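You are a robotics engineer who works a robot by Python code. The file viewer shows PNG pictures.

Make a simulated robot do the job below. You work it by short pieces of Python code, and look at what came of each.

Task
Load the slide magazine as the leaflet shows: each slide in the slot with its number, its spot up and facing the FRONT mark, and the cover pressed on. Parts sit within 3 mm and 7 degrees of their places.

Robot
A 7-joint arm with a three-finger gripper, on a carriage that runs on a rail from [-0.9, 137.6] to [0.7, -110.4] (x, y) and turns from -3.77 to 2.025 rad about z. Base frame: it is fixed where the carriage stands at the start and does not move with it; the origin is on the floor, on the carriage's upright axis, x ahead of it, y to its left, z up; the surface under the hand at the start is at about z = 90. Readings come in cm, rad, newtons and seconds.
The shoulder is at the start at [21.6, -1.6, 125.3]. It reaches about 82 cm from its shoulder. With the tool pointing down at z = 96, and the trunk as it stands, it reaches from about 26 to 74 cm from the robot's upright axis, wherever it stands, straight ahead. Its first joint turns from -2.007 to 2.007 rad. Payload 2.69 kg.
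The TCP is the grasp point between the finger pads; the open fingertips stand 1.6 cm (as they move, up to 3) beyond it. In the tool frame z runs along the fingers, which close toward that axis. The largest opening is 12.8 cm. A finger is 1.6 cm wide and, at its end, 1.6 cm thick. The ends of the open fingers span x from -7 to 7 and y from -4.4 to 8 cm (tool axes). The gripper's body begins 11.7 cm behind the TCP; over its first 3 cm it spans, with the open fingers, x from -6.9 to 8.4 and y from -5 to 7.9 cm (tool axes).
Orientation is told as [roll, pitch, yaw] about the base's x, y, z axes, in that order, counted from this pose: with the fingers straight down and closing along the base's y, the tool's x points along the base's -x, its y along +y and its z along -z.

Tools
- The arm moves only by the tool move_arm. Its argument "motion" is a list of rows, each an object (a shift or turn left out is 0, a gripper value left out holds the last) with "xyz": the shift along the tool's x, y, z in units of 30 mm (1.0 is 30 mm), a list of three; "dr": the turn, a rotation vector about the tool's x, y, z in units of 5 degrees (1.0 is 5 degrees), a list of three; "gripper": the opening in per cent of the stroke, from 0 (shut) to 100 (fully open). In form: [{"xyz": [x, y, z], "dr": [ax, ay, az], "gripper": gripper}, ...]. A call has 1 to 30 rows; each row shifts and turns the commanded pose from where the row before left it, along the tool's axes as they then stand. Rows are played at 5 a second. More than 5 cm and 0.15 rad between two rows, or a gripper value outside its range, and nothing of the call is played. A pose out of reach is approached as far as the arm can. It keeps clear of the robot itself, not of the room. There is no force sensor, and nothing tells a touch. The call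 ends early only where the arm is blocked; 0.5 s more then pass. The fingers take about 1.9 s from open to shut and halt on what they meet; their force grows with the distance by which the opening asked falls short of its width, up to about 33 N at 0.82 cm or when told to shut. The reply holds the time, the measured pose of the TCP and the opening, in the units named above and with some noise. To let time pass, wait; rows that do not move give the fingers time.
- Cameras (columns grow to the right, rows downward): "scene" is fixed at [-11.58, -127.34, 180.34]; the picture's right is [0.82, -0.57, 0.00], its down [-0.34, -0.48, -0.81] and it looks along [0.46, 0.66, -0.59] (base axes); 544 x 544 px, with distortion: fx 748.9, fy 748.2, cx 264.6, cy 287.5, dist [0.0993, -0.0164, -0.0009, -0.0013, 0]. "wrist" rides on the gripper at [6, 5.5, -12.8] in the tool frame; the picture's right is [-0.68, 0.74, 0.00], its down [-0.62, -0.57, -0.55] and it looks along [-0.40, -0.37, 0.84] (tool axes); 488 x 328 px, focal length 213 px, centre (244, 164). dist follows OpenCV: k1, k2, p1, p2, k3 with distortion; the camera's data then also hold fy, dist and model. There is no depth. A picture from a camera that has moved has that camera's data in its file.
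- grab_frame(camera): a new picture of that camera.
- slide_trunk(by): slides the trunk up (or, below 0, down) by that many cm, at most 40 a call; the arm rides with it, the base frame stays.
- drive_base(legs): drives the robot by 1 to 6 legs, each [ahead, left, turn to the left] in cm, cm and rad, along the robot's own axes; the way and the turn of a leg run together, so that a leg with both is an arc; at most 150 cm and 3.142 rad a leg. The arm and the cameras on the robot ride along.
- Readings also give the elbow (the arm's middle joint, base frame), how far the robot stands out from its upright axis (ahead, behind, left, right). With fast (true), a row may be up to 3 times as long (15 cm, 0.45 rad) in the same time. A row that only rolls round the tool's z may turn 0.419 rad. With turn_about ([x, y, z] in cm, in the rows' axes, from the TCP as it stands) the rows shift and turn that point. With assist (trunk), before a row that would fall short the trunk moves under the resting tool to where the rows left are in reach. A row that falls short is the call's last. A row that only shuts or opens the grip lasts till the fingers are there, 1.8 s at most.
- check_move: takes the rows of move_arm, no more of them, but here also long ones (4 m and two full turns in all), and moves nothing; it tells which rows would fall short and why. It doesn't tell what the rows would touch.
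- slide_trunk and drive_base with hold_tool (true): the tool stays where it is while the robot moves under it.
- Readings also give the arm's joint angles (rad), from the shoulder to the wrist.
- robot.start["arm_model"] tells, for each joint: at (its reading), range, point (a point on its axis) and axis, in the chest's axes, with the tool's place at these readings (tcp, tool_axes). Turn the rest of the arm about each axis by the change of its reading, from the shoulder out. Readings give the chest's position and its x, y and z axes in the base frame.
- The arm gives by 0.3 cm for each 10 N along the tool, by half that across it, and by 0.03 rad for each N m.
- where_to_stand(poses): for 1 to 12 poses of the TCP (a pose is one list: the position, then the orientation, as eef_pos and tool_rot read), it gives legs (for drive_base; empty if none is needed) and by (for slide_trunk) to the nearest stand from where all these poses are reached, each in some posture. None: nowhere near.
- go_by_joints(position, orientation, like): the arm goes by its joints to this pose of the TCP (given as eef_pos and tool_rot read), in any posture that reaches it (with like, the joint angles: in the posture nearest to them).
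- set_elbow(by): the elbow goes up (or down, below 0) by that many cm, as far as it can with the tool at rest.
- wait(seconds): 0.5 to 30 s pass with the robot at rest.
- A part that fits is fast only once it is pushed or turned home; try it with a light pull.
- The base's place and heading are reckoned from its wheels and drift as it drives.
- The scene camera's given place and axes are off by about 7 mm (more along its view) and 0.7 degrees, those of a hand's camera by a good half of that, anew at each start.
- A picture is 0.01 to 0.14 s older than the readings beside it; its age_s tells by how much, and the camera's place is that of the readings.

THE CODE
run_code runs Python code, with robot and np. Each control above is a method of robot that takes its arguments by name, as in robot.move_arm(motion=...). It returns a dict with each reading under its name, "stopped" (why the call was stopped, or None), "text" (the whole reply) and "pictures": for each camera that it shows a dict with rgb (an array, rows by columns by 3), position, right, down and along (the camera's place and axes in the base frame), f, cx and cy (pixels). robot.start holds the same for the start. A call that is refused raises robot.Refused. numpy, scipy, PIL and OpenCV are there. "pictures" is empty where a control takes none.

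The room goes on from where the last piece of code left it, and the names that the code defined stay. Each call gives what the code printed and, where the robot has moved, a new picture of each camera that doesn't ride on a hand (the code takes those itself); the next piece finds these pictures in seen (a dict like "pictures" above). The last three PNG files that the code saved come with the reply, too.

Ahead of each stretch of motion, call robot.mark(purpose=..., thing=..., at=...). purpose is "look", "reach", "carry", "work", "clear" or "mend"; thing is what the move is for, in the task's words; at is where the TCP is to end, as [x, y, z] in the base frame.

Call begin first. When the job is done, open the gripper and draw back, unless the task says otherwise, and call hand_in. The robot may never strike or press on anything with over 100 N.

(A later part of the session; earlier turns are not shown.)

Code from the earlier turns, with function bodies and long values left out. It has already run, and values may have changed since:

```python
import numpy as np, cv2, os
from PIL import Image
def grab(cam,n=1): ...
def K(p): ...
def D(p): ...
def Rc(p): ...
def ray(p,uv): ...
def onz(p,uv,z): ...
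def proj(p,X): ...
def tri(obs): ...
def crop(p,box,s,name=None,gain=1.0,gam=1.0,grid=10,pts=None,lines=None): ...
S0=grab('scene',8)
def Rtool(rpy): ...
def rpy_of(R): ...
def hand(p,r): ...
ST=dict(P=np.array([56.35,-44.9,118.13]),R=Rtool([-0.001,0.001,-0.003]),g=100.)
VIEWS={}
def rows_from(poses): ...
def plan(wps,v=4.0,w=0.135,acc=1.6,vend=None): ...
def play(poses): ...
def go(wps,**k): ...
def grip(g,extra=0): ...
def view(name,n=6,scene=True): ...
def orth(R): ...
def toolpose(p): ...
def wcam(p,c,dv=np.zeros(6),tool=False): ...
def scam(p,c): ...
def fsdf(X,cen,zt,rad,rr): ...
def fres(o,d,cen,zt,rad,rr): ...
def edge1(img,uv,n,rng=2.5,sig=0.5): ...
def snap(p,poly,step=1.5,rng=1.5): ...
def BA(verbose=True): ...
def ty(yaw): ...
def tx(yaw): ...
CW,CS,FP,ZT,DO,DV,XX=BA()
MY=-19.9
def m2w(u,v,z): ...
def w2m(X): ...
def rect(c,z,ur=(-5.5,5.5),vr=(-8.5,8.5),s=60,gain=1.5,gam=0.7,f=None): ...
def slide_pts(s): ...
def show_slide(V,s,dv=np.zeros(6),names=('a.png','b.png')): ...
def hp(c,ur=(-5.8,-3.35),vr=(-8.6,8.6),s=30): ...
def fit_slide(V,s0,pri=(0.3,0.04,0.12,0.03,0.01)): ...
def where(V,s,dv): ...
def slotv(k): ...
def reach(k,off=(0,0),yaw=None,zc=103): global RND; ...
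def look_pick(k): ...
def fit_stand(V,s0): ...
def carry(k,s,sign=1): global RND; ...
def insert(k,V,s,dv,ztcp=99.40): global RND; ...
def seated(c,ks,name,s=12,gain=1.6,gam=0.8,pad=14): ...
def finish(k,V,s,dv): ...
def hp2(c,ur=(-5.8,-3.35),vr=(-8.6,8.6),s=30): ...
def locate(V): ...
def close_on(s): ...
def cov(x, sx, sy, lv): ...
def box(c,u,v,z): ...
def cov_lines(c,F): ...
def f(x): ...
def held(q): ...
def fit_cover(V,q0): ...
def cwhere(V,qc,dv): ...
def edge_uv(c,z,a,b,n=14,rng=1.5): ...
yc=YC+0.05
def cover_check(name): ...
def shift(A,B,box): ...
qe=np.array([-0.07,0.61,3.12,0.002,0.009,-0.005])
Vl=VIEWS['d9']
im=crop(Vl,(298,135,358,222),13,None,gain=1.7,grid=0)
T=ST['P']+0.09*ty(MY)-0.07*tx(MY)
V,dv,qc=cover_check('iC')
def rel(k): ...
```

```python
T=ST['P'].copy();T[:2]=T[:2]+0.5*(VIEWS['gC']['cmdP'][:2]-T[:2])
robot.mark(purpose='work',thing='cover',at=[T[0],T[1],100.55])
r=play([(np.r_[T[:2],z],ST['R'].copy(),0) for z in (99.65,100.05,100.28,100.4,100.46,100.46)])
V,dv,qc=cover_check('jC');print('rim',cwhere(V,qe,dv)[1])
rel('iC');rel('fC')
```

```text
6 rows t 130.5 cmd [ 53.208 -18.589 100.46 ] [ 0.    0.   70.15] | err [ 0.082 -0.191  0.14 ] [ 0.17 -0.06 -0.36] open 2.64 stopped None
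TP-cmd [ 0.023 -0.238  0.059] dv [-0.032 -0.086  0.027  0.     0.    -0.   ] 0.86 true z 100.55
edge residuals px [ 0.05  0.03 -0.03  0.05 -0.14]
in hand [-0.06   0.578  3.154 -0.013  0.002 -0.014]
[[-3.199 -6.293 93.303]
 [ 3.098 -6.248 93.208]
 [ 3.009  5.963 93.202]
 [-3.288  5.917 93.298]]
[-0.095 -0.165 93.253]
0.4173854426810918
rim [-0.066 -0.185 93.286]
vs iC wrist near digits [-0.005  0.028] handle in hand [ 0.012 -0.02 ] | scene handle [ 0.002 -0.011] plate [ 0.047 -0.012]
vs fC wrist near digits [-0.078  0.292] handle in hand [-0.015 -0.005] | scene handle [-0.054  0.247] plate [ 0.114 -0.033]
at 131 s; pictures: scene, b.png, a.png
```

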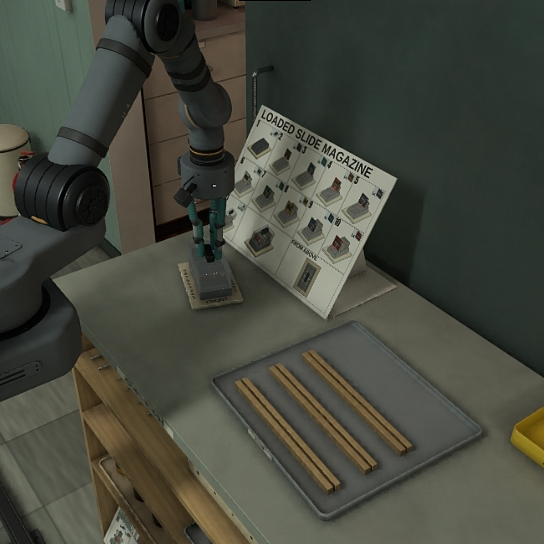

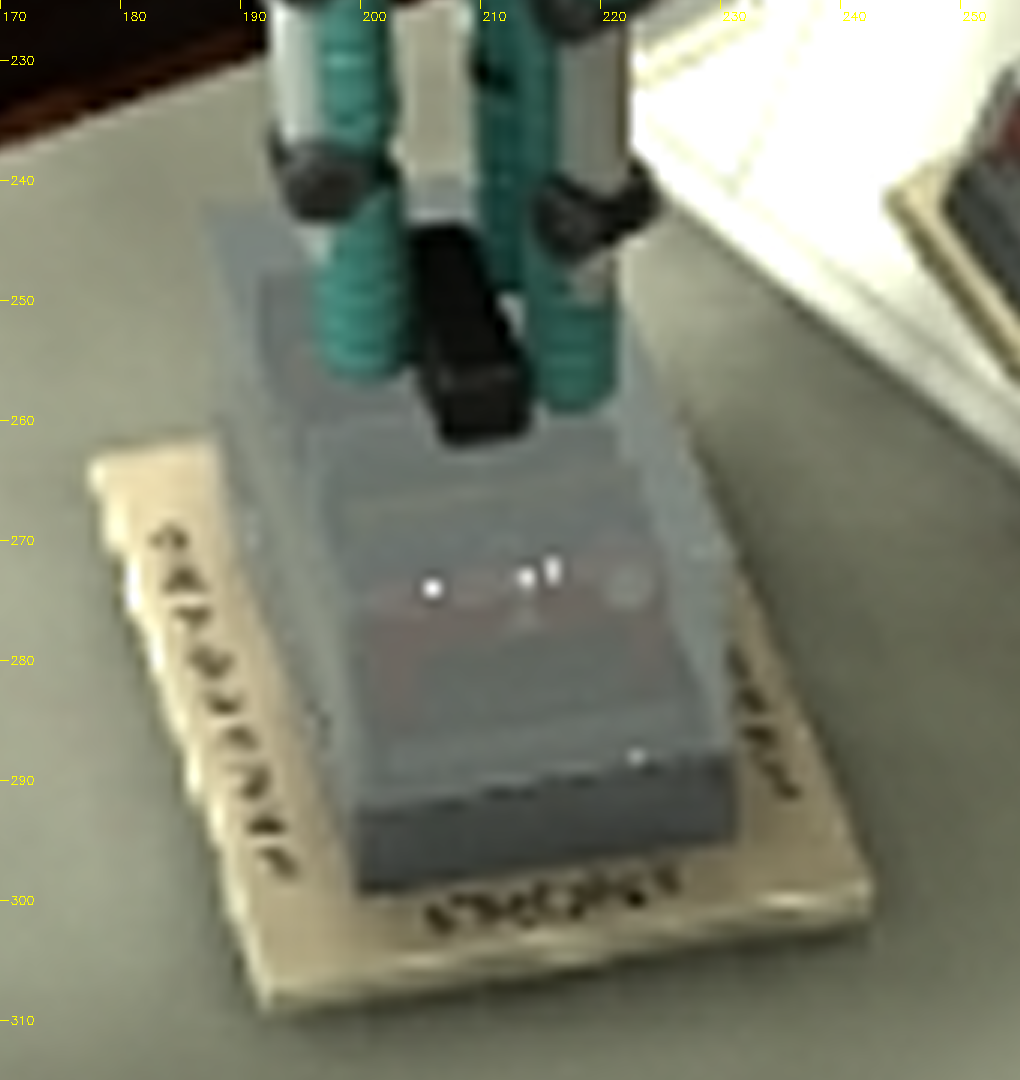

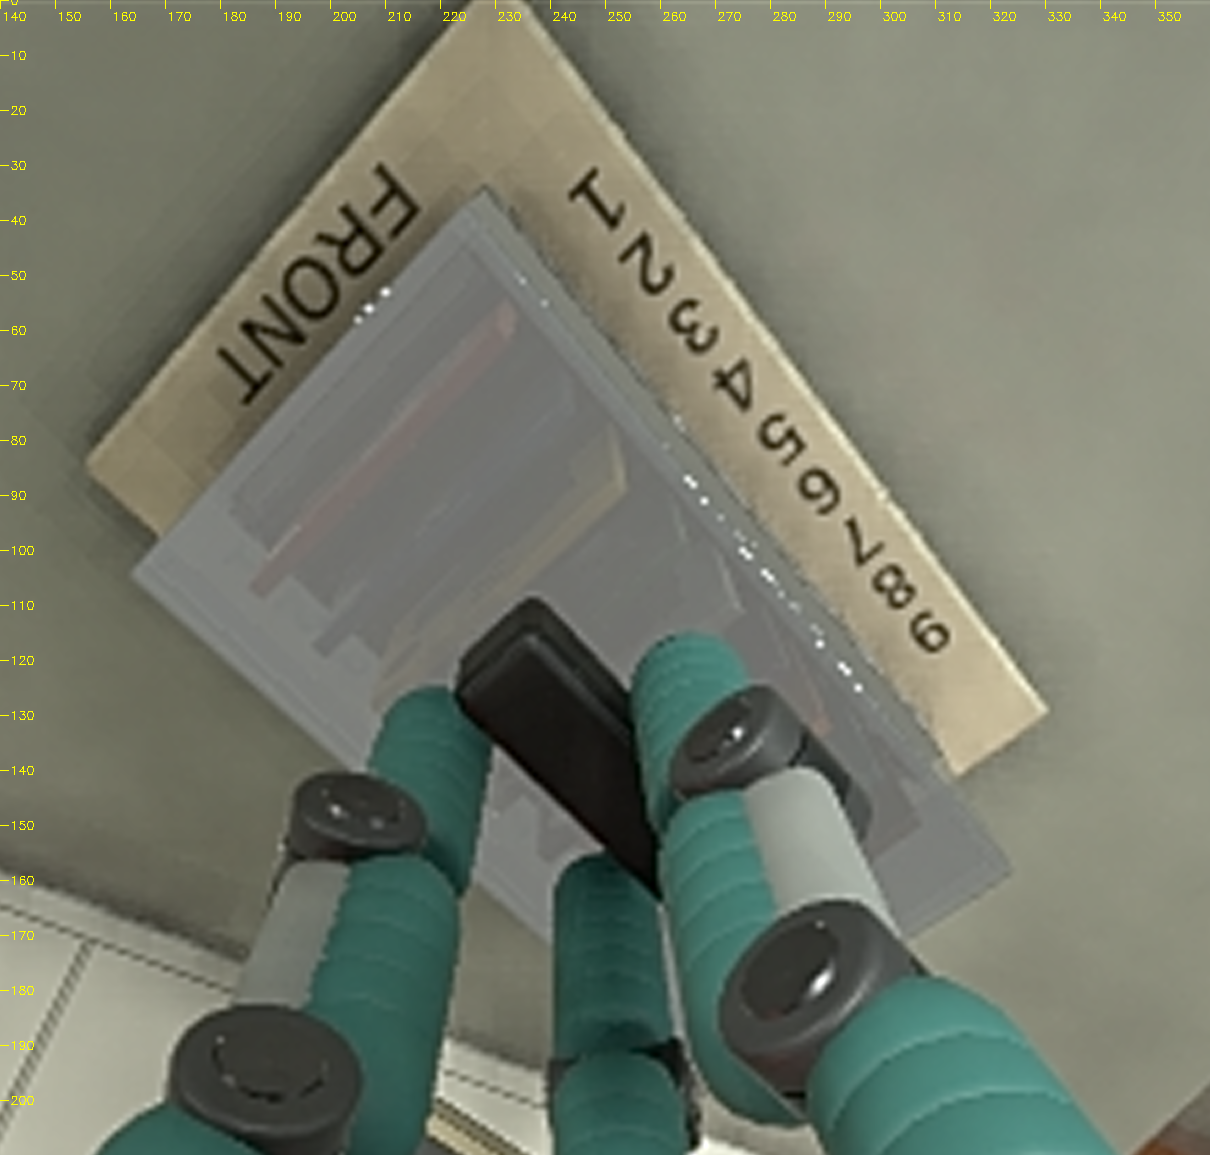

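```python
P=ST['P'].copy()
robot.mark(purpose='clear',thing='cover',at=[P[0]-2,P[1],113])
grip(28)
Vr=view('kC',6)
RND=2.5
pl=plan([([P[0],P[1],104.5],yc,28,1.6),([P[0]-2,P[1],113],yc,100)],v=2.2,acc=0.8)
r=play(pl+[pl[-1]]*2)
V=view('end',12);V['TP']=toolpose(V);dv,q=locate(V);print(dv,q)
print('handle shift since pressed',shift(VIEWS['jC']['scene']['rgb'],V['scene']['rgb'],(205,254,215,266)),'rim',shift(VIEWS['jC']['scene']['rgb'],V['scene']['rgb'],(196,284,236,302)),'plate vs start',shift(S0['rgb'],V['scene']['rgb'],(186,297,246,312)))
crop(V['scene'],(170,225,255,315),12,'b.png',gain=1.9)
c=wcam(V,CW,dv);U=proj(c,m2w(np.array([-5.2,5.2,5.2,-5.2]),np.array([-8,-8,8,8.]),np.full(4,93.)));lo=U.min(0)-8;hi=U.max(0)+8
crop(V,(*lo,*hi),8,'a.png',gain=1.6,gam=1.0)
q_=dict(c);q_['rgb']=np.clip((c['rgb']-np.median(c['rgb'][60:90,235:265],axis=(0,1)))*4+110,0,255)
o=rect(q_,96.52,(-4.5,4.5),(-7.5,7.5),65,gain=1,gam=1)
for k in range(1,10): y=int((7.5-slotv(k))*65);cv2.line(o,(60,y),(100,y),(0,255,255),1);cv2.putText(o,str(k),(42,y+5),0,0.55,(0,255,255),1)
Image.fromarray(o).save('c.png')
```

```text
1 rows t 131.1 cmd [ 53.208 -18.589 100.46 ] [ 0.    0.   70.15] | err [ 0.242 -0.181  0.06 ] [ 0.17 -0.06 -0.36] open 3.62 stopped None
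11 rows t 133.4 cmd [ 51.208 -18.589 113.   ] [ 0.    0.   70.15] | err [ 0.402 -0.021  0.12 ] [-0.06  0.06 -0.36] open 12.8 stopped None
[-0.033 -0.084  0.082  0.     0.    -0.001] 0.8241162736066762
handle shift since pressed [-0.074  0.058] rim [-0.06   0.042] plate vs start [-0.022  0.312]
at 133 s; pictures: scene, b.png, a.png, c.png
```

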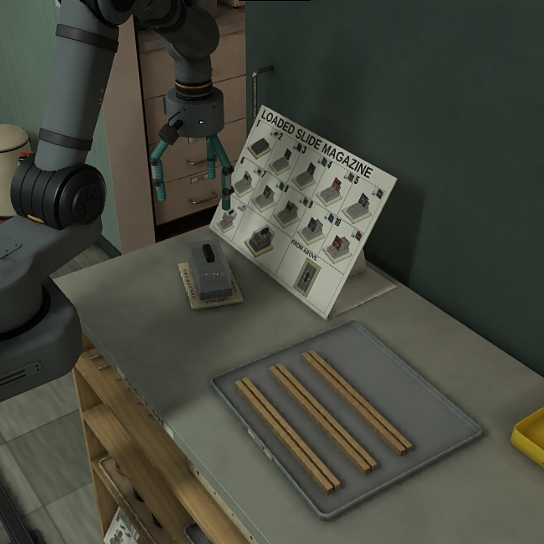

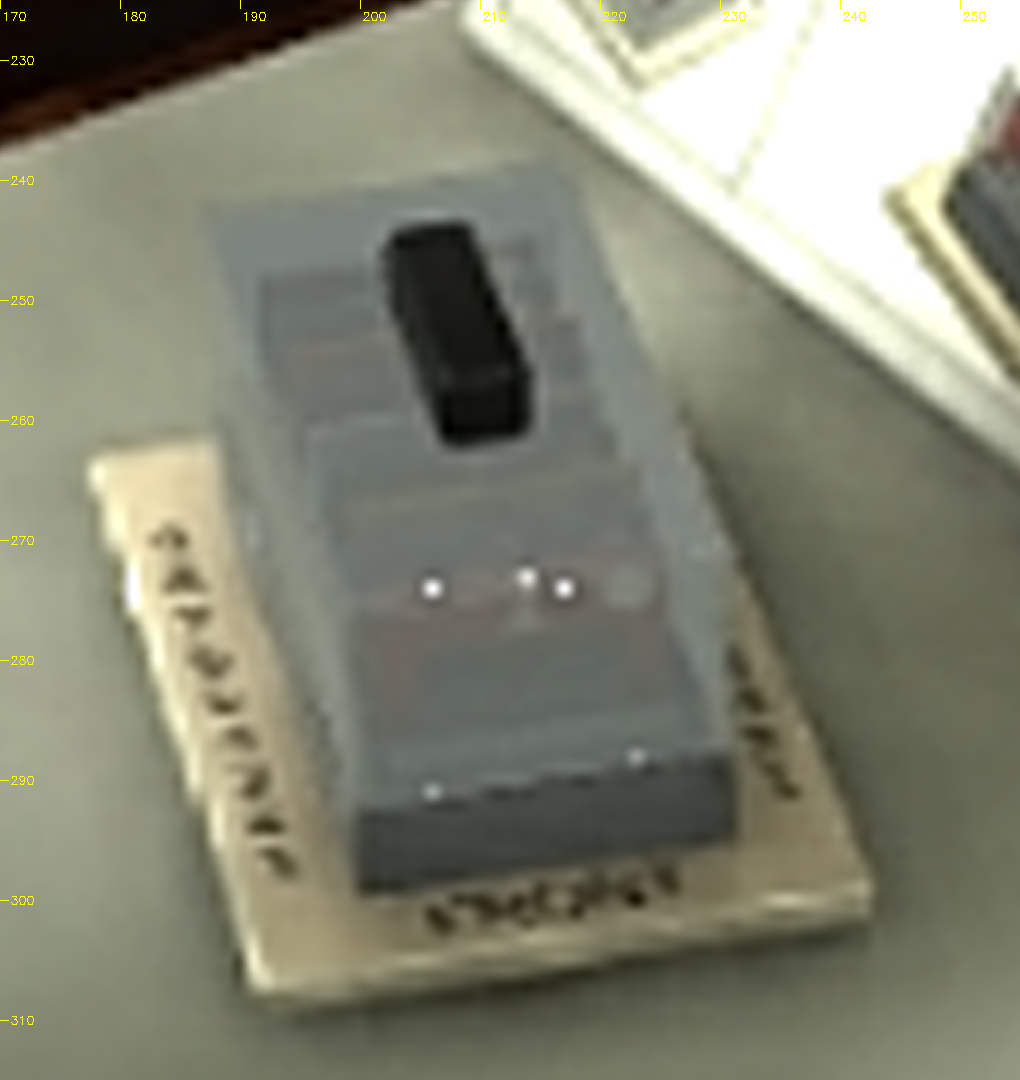

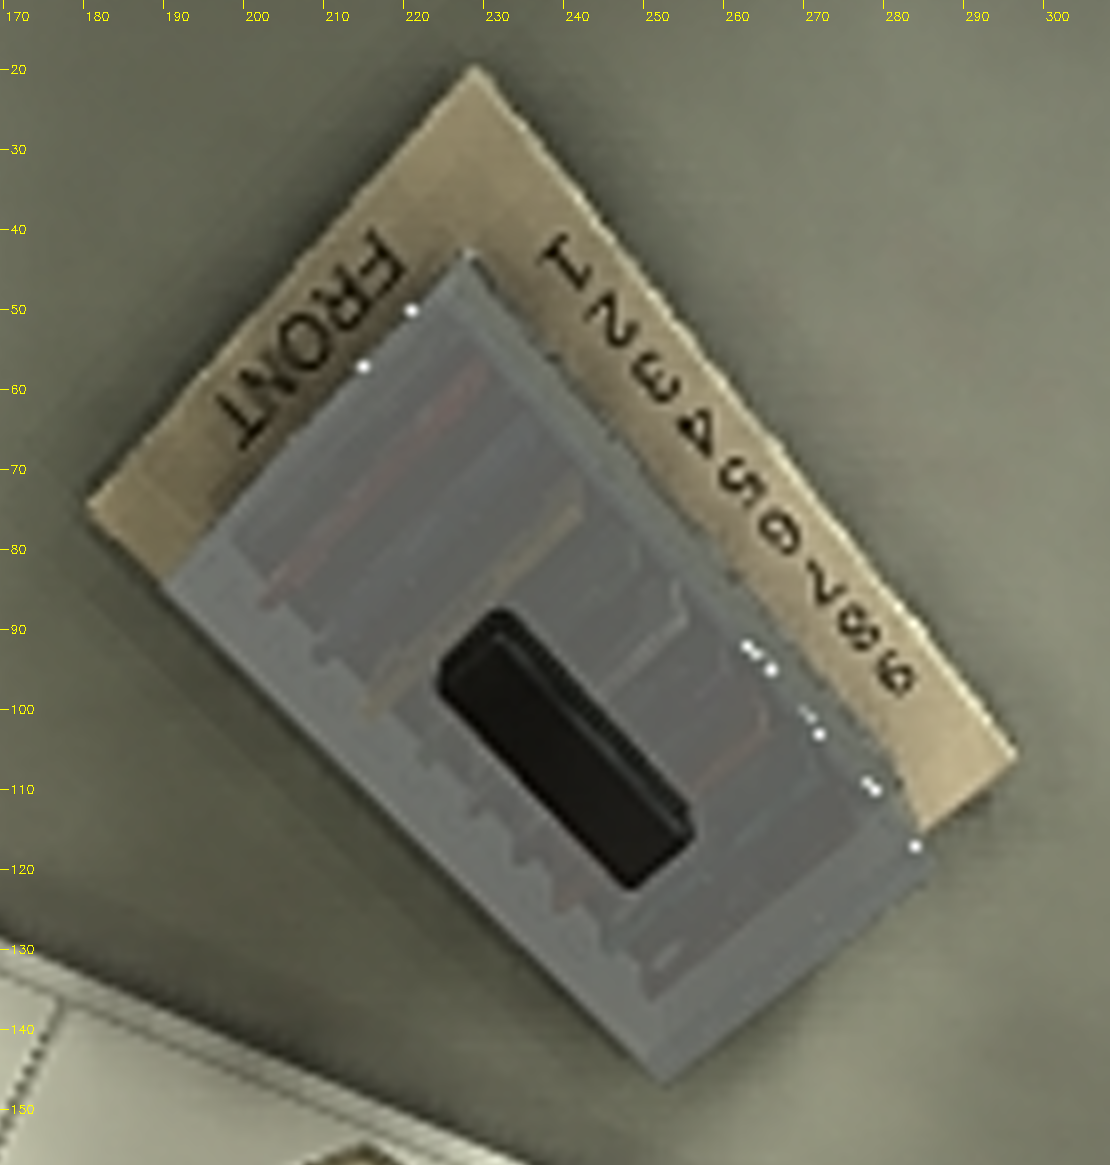

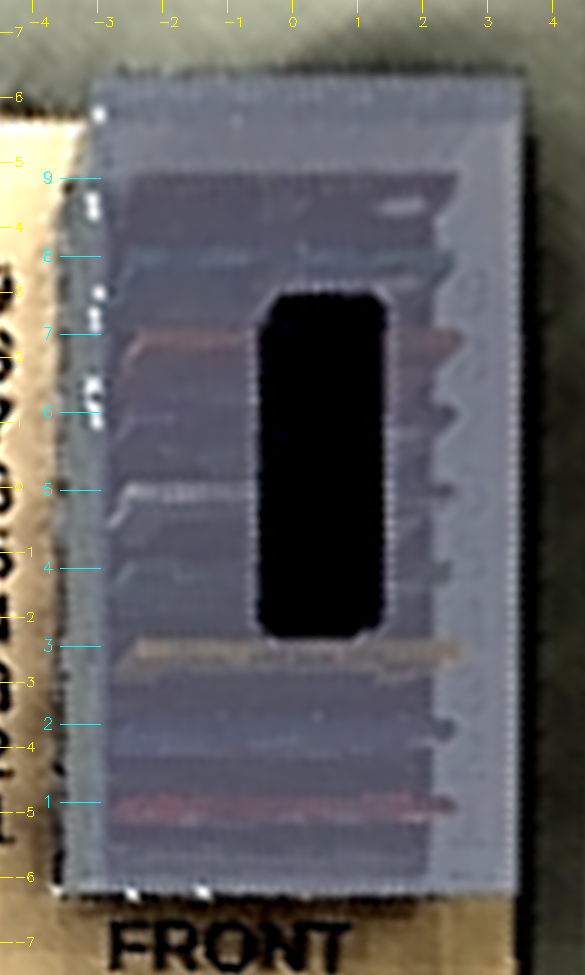

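Request:
hand_in()

```text
Handed in.
```

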